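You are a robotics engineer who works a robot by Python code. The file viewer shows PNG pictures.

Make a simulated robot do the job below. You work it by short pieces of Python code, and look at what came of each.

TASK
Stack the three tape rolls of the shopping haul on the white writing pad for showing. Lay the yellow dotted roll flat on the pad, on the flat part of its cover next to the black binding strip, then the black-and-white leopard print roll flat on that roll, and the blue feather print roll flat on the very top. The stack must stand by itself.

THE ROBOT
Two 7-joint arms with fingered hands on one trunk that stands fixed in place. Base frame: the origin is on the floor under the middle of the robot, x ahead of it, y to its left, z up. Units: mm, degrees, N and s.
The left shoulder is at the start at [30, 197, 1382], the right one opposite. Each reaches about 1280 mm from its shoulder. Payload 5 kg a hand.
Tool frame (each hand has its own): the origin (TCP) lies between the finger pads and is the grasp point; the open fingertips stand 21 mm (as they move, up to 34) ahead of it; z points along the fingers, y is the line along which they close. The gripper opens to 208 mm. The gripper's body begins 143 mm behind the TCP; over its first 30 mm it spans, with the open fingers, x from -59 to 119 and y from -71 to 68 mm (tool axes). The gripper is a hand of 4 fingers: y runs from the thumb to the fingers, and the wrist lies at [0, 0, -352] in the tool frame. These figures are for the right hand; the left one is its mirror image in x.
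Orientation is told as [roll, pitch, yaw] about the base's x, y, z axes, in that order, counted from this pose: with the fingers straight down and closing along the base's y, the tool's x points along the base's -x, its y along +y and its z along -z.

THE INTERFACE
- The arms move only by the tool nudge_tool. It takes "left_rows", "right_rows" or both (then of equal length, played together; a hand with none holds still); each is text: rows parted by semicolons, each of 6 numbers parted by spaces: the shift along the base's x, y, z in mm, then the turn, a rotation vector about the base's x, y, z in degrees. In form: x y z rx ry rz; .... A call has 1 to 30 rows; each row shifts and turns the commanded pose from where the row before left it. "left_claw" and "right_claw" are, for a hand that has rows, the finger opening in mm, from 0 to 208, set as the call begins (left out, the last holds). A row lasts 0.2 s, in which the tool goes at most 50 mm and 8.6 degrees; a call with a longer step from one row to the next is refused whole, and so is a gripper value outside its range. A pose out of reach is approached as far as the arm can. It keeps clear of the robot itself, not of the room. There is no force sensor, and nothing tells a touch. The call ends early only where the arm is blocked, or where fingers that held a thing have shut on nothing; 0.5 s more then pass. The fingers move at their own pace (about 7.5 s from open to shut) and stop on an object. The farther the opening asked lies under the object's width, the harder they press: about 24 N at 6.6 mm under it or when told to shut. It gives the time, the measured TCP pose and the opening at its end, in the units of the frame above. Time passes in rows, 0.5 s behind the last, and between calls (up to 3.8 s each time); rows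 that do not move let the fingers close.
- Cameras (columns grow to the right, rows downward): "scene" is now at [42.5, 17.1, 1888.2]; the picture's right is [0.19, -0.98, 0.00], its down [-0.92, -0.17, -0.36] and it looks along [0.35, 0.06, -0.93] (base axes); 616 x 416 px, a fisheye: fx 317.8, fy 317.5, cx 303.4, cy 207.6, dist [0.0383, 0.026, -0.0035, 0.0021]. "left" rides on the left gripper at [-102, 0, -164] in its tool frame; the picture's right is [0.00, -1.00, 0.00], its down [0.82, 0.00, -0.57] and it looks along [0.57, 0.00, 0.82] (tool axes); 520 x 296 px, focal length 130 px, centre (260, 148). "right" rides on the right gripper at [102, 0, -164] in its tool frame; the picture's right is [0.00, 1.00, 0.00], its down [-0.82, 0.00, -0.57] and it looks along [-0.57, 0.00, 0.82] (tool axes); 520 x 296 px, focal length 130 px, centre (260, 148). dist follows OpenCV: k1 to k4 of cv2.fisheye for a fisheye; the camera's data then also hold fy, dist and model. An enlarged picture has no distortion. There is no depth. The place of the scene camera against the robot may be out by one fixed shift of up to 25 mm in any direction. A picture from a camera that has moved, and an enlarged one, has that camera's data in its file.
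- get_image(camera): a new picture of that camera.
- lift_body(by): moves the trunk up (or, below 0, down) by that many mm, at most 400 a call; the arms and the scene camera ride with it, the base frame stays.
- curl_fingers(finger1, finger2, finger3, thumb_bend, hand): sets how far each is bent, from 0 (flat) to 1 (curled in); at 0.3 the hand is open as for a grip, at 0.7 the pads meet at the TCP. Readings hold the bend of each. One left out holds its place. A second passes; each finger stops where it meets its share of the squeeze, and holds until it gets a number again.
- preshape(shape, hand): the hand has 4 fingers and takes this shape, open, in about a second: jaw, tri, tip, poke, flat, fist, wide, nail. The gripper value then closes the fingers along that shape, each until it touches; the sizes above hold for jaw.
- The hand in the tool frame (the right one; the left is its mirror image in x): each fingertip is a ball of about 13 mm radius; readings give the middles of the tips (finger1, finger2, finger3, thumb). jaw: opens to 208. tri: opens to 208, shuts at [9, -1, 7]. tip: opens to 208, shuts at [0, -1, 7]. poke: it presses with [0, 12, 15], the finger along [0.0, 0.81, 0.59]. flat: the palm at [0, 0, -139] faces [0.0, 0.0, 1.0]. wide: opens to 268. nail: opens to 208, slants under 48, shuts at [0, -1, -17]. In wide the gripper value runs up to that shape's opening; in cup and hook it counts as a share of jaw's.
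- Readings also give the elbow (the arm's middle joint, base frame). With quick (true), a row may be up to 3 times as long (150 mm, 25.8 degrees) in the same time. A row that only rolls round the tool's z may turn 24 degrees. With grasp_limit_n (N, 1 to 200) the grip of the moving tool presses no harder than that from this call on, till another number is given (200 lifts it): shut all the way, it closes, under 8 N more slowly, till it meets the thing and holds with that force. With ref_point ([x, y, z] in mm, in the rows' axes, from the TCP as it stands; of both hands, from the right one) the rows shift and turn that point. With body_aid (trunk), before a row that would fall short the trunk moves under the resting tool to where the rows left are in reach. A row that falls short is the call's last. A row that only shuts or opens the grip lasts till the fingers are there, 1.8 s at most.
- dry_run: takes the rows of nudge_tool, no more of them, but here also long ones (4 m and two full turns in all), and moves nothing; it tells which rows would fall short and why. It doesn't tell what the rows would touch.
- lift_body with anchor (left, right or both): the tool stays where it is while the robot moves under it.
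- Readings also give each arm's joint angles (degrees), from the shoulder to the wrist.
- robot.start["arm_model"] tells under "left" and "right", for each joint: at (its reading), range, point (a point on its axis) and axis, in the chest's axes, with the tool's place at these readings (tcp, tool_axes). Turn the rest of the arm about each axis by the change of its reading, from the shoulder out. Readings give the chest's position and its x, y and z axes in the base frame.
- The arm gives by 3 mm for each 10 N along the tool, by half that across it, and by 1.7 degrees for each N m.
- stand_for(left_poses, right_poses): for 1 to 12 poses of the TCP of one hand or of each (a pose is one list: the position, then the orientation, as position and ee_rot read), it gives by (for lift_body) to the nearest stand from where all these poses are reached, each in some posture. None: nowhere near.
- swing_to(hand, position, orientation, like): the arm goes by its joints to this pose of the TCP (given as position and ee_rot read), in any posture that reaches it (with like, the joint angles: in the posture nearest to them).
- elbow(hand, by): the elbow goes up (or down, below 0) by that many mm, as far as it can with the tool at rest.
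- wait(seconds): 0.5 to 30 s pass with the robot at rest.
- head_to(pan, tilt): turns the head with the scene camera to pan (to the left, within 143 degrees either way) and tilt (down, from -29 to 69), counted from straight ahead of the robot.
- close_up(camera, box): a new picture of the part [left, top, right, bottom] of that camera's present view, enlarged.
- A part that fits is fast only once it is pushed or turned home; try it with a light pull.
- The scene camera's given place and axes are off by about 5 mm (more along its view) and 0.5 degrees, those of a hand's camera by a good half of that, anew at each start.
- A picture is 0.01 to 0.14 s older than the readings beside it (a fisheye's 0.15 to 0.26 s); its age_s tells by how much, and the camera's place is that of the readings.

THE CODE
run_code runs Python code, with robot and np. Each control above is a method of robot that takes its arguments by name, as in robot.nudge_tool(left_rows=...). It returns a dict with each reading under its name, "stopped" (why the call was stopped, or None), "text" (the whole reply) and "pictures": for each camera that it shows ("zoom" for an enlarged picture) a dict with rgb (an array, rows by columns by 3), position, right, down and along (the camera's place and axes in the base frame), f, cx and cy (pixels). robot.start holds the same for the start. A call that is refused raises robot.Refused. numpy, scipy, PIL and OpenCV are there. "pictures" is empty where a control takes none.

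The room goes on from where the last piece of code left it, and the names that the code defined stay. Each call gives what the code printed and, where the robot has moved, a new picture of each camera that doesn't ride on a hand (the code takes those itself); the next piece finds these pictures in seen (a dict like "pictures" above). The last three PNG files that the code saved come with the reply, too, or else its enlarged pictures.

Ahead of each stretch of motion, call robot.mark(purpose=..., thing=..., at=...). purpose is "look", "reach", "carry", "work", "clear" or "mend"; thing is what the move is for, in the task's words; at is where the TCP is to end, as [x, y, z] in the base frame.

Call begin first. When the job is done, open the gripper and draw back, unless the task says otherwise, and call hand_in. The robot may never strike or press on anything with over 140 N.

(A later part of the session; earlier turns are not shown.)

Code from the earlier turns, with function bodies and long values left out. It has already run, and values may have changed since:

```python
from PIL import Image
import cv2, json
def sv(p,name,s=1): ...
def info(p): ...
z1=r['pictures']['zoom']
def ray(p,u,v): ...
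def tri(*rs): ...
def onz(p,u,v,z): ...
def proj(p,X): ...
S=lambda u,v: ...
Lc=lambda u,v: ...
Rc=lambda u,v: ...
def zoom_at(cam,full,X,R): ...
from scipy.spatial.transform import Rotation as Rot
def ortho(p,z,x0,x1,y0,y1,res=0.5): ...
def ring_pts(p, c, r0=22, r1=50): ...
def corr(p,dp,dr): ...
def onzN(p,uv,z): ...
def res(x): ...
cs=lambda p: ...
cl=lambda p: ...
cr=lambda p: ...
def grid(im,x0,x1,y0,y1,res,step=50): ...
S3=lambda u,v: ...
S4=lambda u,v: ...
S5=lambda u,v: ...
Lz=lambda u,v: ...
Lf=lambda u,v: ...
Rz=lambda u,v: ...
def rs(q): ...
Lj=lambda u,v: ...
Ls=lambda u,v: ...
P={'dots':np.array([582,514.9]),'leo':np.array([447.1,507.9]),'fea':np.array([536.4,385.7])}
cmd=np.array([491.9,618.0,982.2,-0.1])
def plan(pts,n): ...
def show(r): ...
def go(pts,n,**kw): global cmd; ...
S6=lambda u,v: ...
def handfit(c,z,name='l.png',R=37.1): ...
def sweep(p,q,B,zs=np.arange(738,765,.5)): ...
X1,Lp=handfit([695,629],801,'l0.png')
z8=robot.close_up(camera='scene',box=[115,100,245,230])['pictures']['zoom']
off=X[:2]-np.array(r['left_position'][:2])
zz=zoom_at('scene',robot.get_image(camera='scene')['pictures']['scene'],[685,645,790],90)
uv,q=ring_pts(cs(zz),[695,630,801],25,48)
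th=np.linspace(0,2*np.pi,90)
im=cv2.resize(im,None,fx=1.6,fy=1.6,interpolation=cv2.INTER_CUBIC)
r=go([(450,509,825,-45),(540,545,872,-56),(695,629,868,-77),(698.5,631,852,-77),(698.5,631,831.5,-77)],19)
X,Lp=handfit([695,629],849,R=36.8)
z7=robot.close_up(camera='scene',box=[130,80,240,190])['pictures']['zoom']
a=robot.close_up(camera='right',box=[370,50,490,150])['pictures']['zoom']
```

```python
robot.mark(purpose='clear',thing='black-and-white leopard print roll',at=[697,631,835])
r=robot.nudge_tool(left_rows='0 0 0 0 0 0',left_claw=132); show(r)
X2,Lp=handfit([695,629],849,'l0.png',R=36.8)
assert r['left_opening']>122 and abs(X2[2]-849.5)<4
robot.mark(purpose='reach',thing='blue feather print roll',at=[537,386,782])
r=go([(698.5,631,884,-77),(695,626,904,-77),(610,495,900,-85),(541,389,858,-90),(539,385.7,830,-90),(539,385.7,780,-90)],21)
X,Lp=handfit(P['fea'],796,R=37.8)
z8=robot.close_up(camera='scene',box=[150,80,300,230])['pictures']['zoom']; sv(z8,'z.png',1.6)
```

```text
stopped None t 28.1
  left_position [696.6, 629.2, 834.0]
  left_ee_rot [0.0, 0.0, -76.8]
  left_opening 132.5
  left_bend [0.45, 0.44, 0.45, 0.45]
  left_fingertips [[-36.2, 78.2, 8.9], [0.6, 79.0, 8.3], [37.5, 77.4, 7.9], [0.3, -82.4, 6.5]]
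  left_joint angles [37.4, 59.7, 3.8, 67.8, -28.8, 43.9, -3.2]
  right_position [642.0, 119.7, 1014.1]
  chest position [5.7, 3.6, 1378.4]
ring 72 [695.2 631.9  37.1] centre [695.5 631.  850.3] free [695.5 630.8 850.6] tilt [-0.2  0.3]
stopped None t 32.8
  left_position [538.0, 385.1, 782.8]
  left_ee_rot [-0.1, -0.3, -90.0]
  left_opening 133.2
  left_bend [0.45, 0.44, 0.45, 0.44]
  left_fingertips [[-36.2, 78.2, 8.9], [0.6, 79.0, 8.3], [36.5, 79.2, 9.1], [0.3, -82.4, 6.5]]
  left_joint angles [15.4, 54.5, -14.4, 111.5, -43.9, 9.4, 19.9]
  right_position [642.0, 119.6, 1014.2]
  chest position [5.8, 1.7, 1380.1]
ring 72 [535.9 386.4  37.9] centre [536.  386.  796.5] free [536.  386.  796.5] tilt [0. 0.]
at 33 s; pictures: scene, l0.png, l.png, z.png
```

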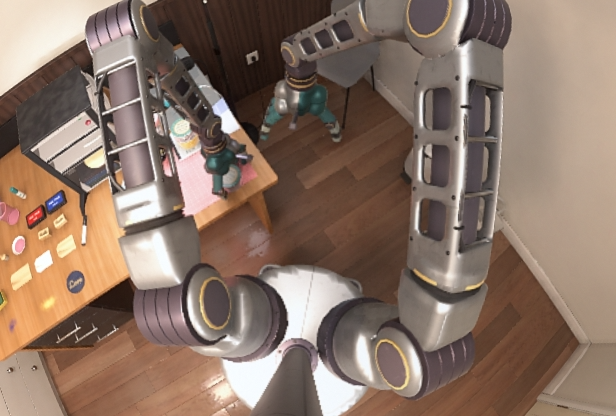

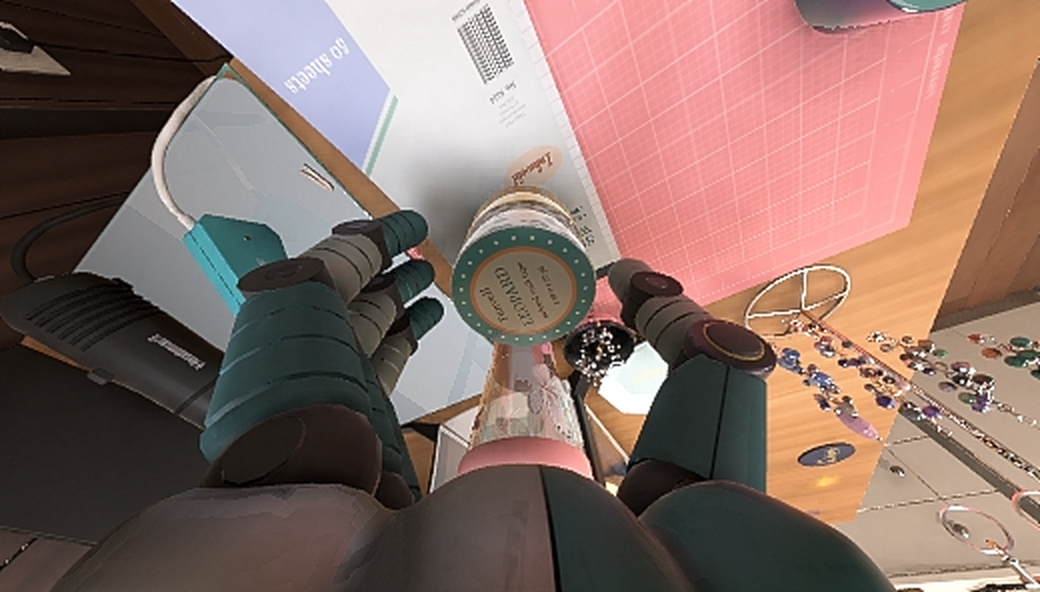

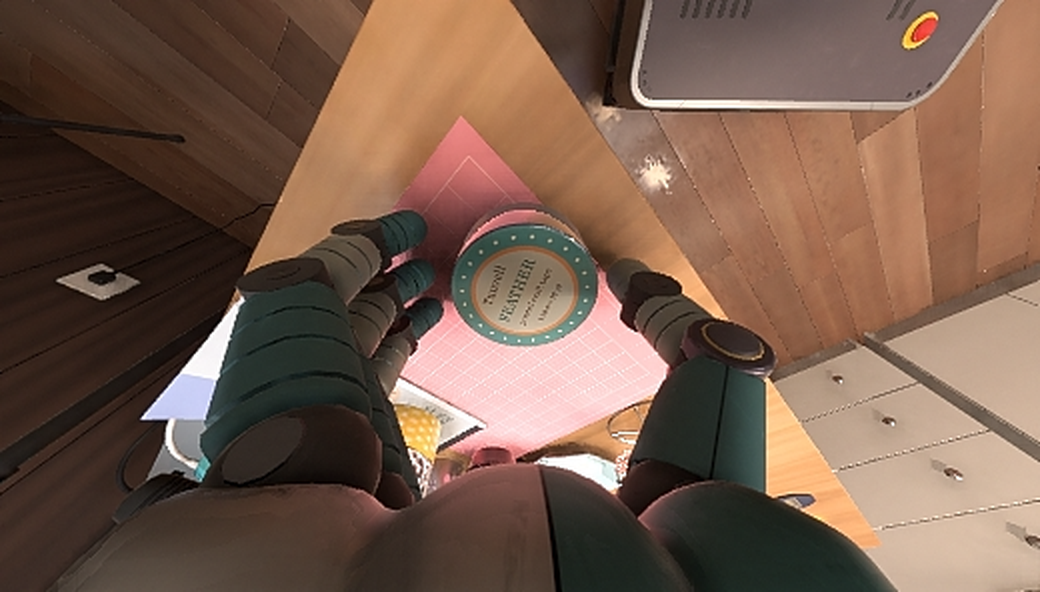

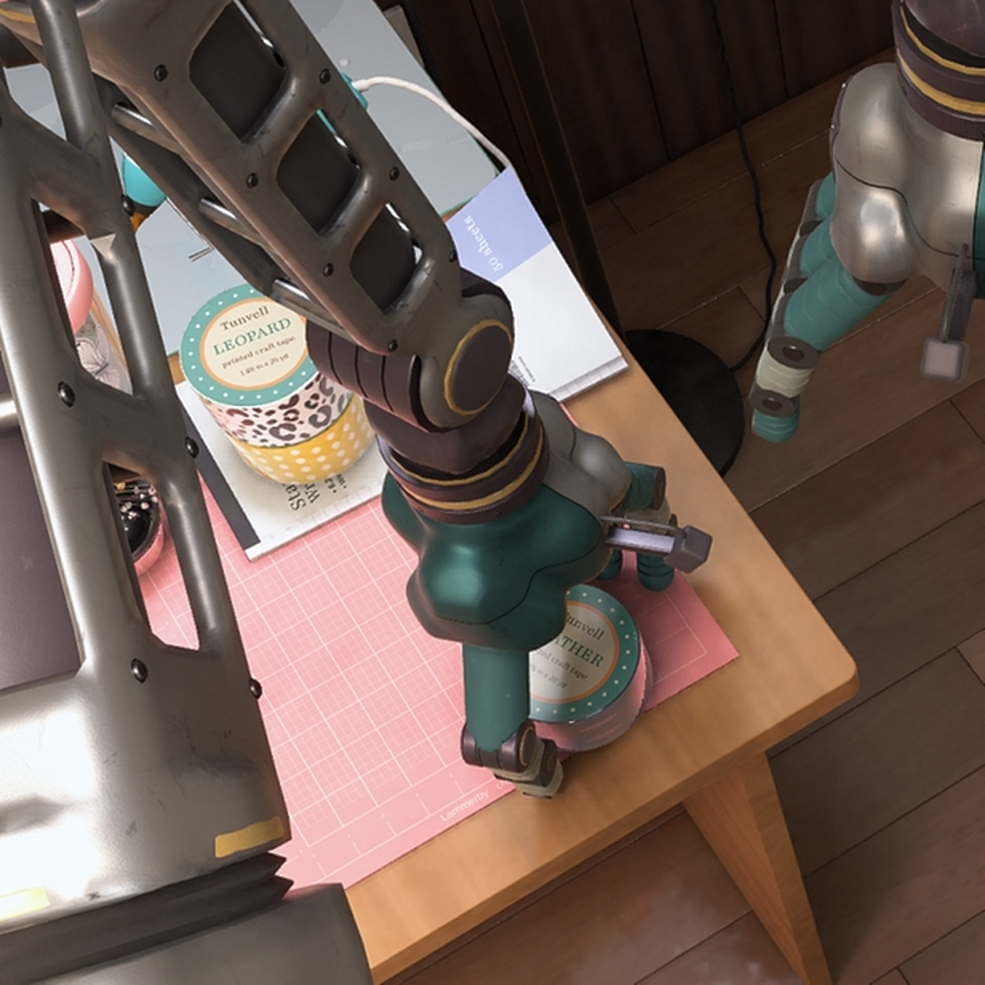

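```python
r=robot.nudge_tool(left_rows='0 0 0 0 0 0',left_claw=0); show(r)
X,Lp=handfit(P['fea'],796,R=37.8)
off=X-np.array(r['left_position']); print(off)
assert 80<r['left_opening']<100 and np.linalg.norm(off[:2])<6
o=Rot.from_euler('z',13,degrees=True).apply(off)
tcp=np.array([695.3,630.2,898.0])-o
c=tcp+[1.4,0.5,-2.8]; print(tcp,c)
robot.mark(purpose='carry',thing='blue feather print roll',at=tcp.round().tolist())
r=go([(539,388,830,-90),(590,480,915,-85),(c[0]-3,c[1]-5,c[2]+40,-77),(c[0],c[1],c[2]+21,-77),(*c,-77)],20)
X,Lp=handfit([695,629],897,R=37.8)
z7=robot.close_up(camera='scene',box=[130,80,240,190])['pictures']['zoom']; sv(z7,'z.png',1.6)
a=robot.close_up(camera='left',box=[190,80,330,190])['pictures']['zoom']; sv(a,'a.png',2)
a=robot.close_up(camera='right',box=[380,60,520,170])['pictures']['zoom']; sv(a,'b.png',2)
```

```text
stopped None t 36.2
  left_position [538.2, 385.3, 782.6]
  left_ee_rot [0.0, -0.2, -90.0]
  left_opening 89.3
  left_bend [0.58, 0.53, 0.57, 0.5]
  left_fingertips [[-36.8, 45.3, 7.1], [0.2, 57.6, 8.1], [37.2, 47.6, 8.1], [0.0, -66.6, 4.8]]
  left_joint angles [15.2, 54.6, -14.6, 111.5, -43.9, 9.1, 20.0]
  right_position [642.0, 119.7, 1014.1]
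  chest position [5.8, 1.7, 1380.0]
ring 72 [536.  387.   37.6] centre [536.  387.6 795.2] free [536.  387.6 795.2] tilt [0. 0.]
[-2.2226078   2.29590649 12.58328586]
[697.98210909 628.46291541 885.41671414] [699.38210909 628.96291541 882.61671414]
stopped None t 40.7
  left_position [697.4, 629.8, 885.1]
  left_ee_rot [-0.2, 0.0, -76.7]
  left_opening 88.4
  left_bend [0.58, 0.53, 0.57, 0.5]
  left_fingertips [[-37.0, 45.1, 8.6], [0.2, 57.6, 8.1], [37.2, 47.7, 8.7], [0.0, -66.6, 4.8]]
  left_joint angles [36.2, 55.2, 3.6, 70.3, -27.4, 46.1, -3.4]
  right_position [642.0, 119.7, 1014.1]
  chest position [6.7, 3.6, 1379.9]
ring 72 [694.3 630.5  37.8] centre [694.3 630.4 897.1] free [694.4 630.5 897. ] tilt [0.5 0. ]
at 41 s; pictures: scene, z.png, a.png, b.png
```

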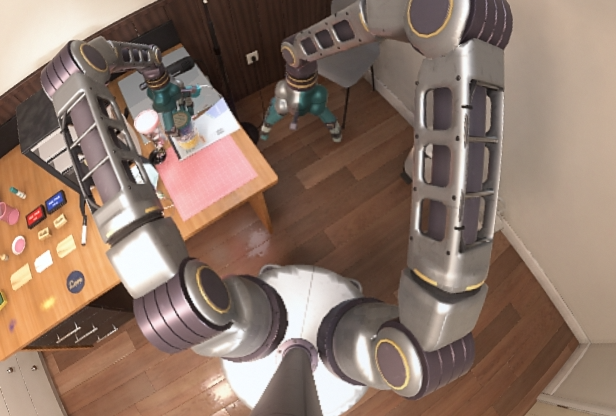

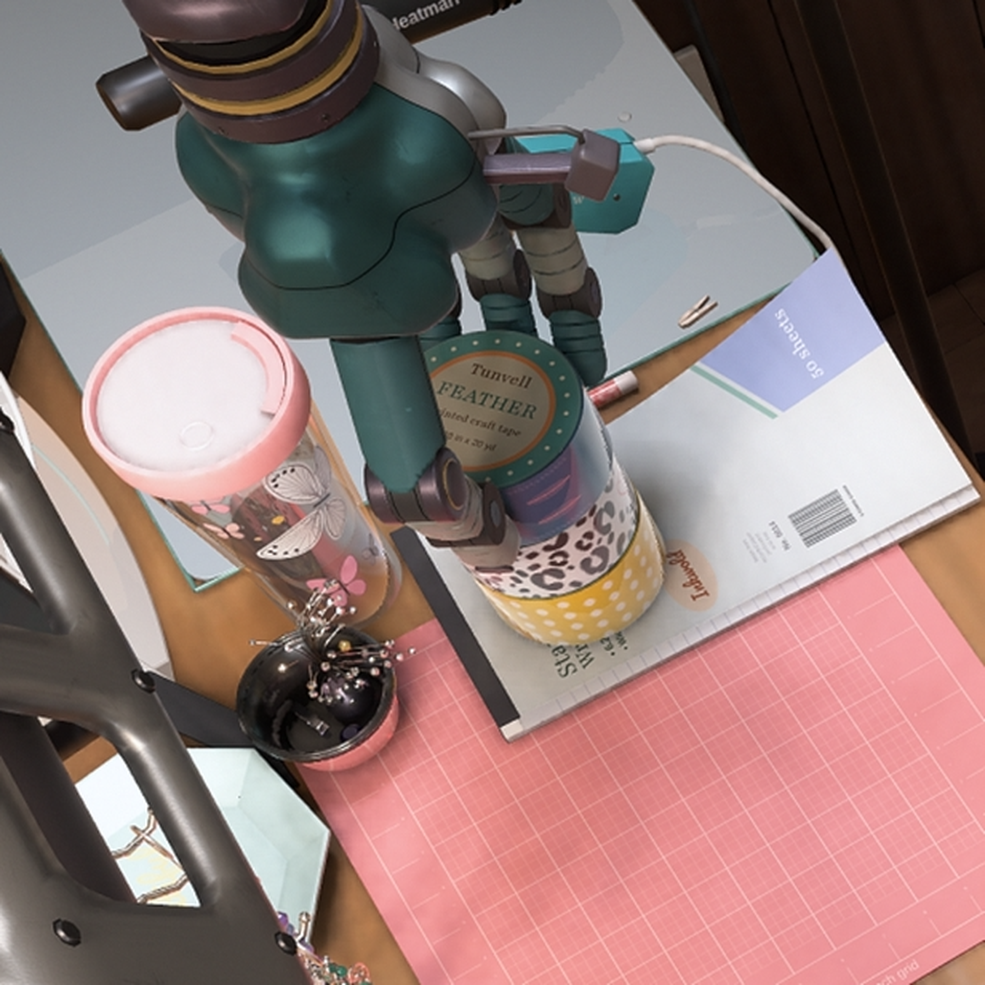

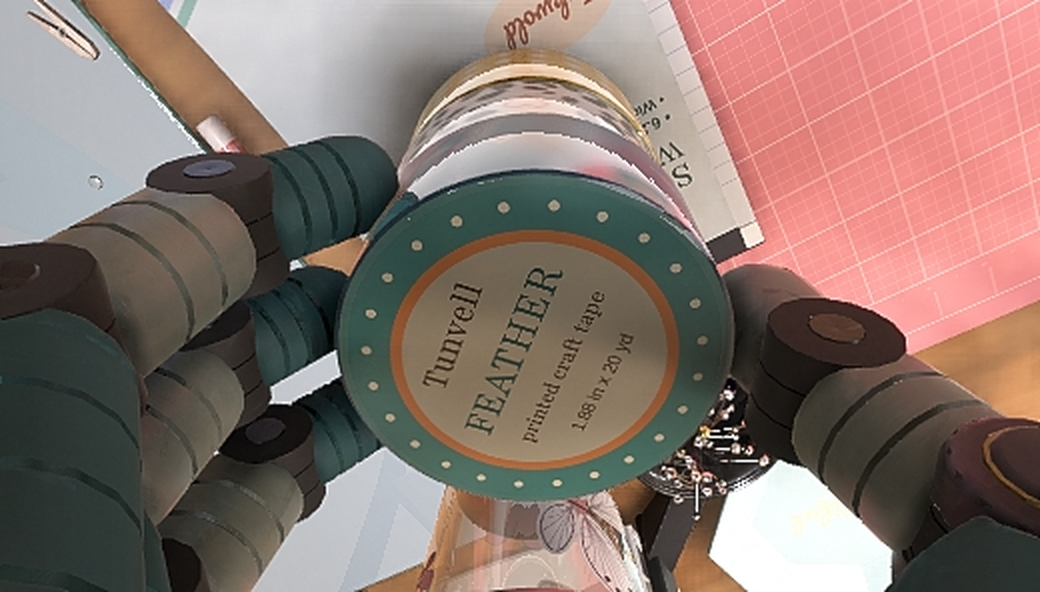

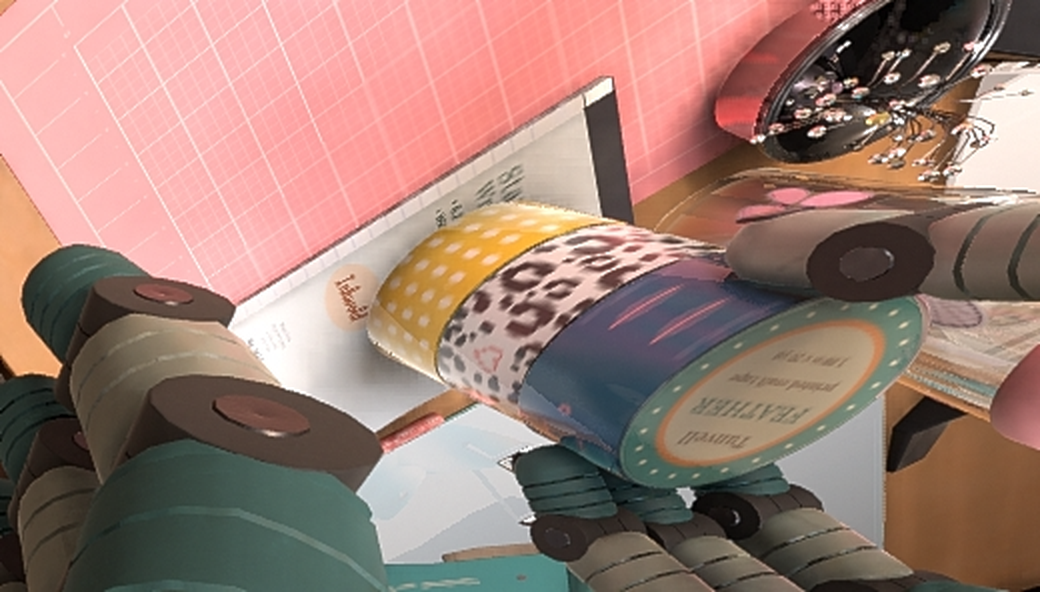

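```python
robot.mark(purpose='clear',thing='blue feather print roll',at=[680,610,1042])
r=robot.nudge_tool(left_rows='0 0 0 0 0 0',left_claw=134); show(r)
assert r['left_opening']>122
r=go([(cmd[0],cmd[1],985,-77),(682,610,1040,-77)],9,left_claw=180)
X,Lp=handfit([695,629],897,R=37.8)
z9=robot.close_up(camera='scene',box=[100,50,290,240])['pictures']['zoom']
Image.fromarray(np.hstack([z1['rgb'],z9['rgb']])).save('cmp.png')
z7=robot.close_up(camera='scene',box=[140,90,240,190])['pictures']['zoom']; sv(z7,'z.png',1.6)
a=robot.close_up(camera='right',box=[380,60,520,170])['pictures']['zoom']
Image.fromarray(np.vstack([a['rgb'],Lp['rgb']])).resize((1040,1184),Image.LANCZOS).save('b.png')
```

```text
stopped None t 42.3
  left_position [697.6, 629.8, 885.1]
  left_ee_rot [-0.1, 0.0, -76.7]
  left_opening 134.1
  left_bend [0.44, 0.44, 0.44, 0.44]
  left_fingertips [[-37.2, 79.6, 7.8], [0.2, 79.0, 9.2], [37.5, 79.5, 8.1], [0.2, -83.7, 6.0]]
  left_joint angles [36.2, 55.2, 3.6, 70.2, -27.4, 46.1, -3.4]
  right_position [642.0, 119.7, 1014.1]
  chest position [6.5, 3.5, 1379.9]
stopped None t 44.6
  left_position [680.2, 609.6, 1042.3]
  left_ee_rot [-0.1, 0.0, -76.7]
  left_opening 179.2
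  left_bend [0.35, 0.36, 0.36, 0.36]
  left_fingertips [[-37.2, 102.3, 9.1], [-0.5, 101.3, 8.6], [36.7, 102.3, 7.8], [-0.3, -104.7, 5.5]]
  left_joint angles [33.9, 40.4, 5.7, 79.1, -26.6, 53.0, -1.9]
  right_position [642.0, 119.8, 1014.0]
  chest position [6.3, 3.3, 1380.2]
ring 72 [695.1 629.7  37.5] centre [695.  630.7 894.3] free [695.1 630.6 894.7] tilt [-0.1  0.4]
at 45 s; pictures: scene, cmp.png, z.png, b.png
```

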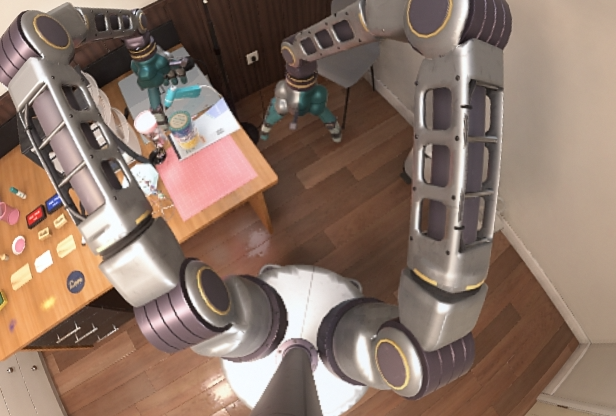

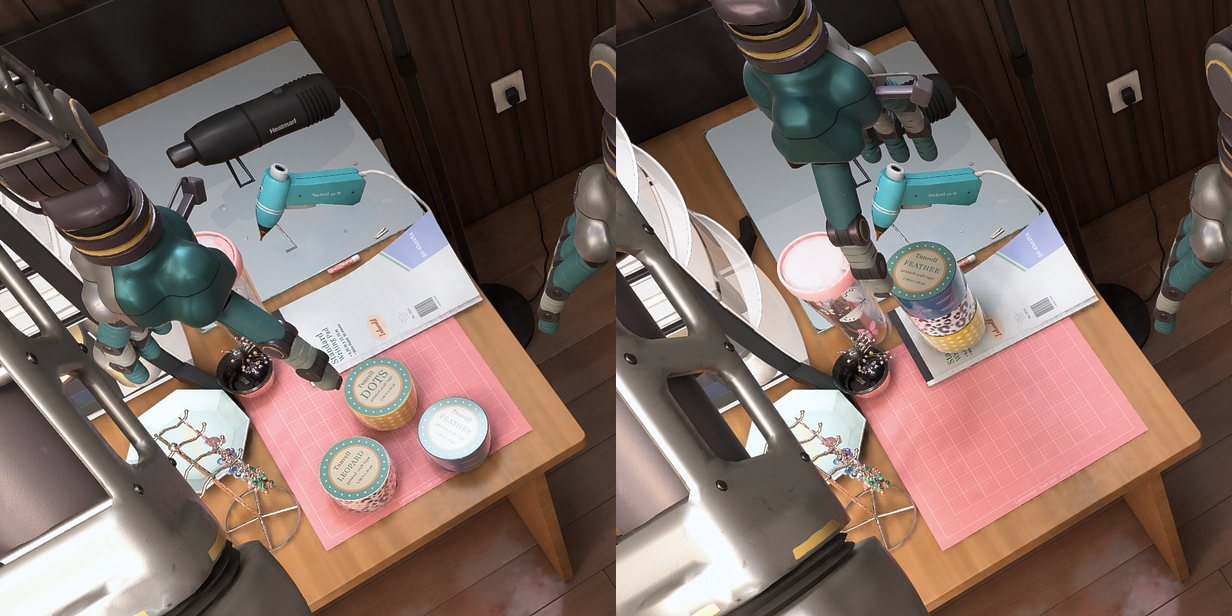

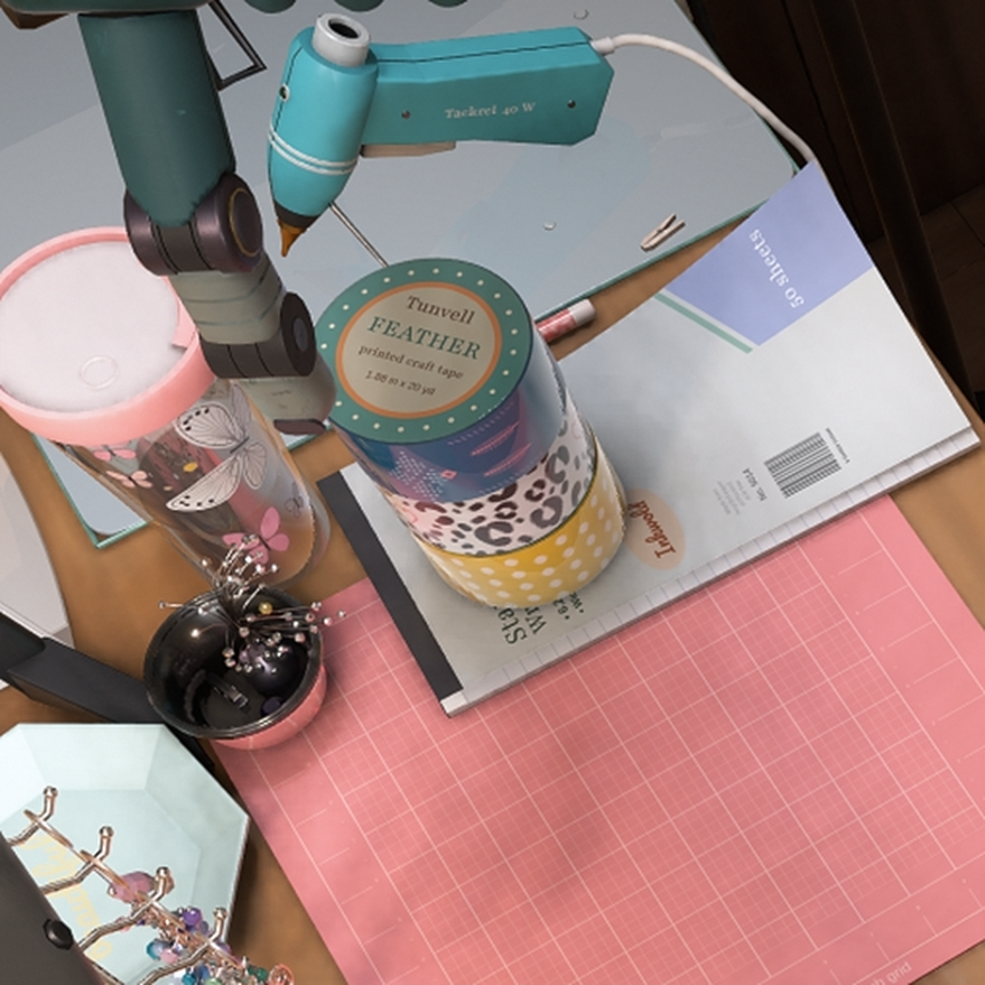

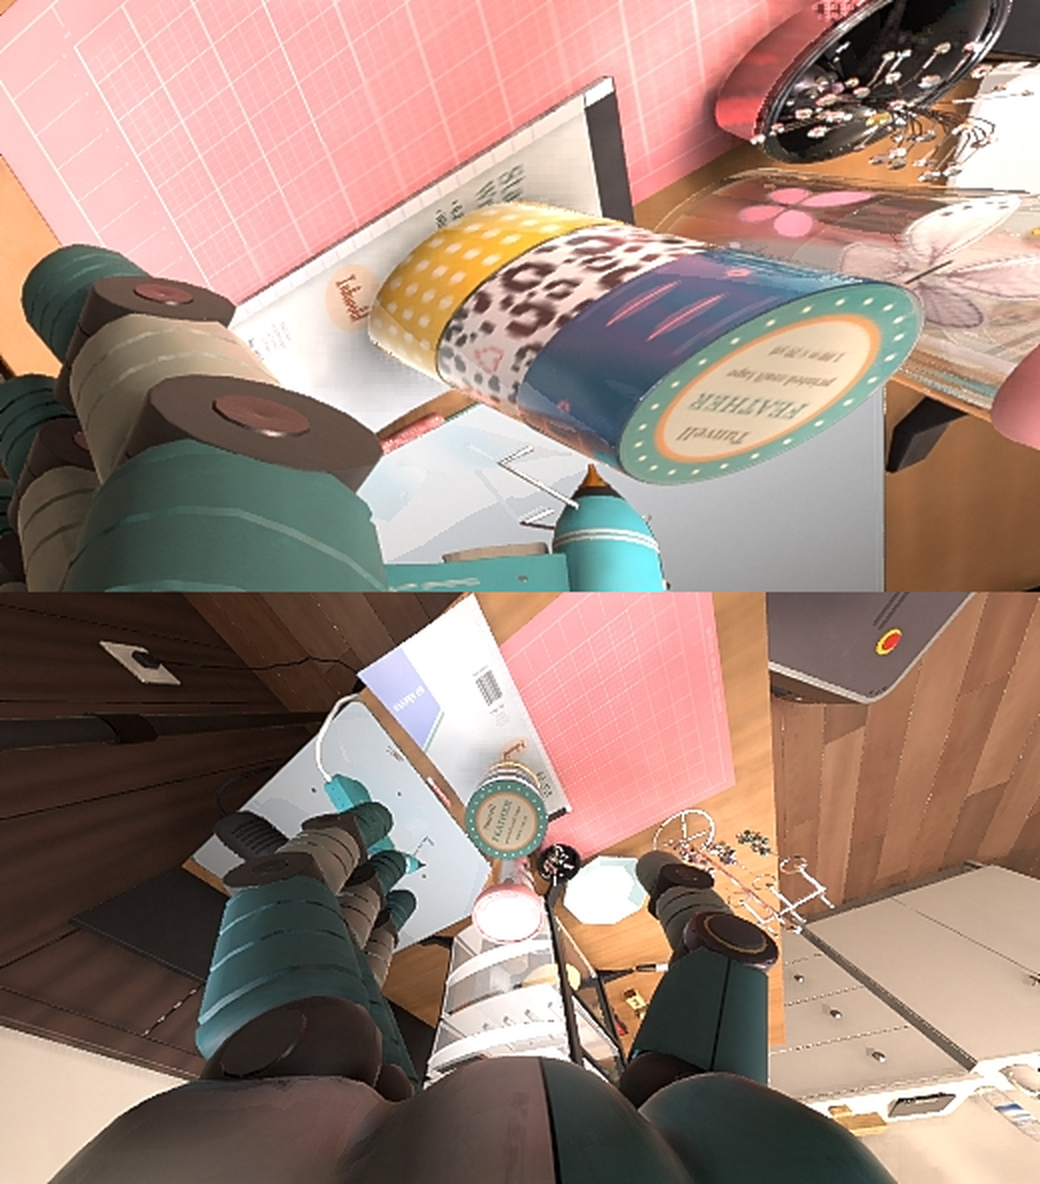

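Request:
hand_in()

```text
Handed in.
```

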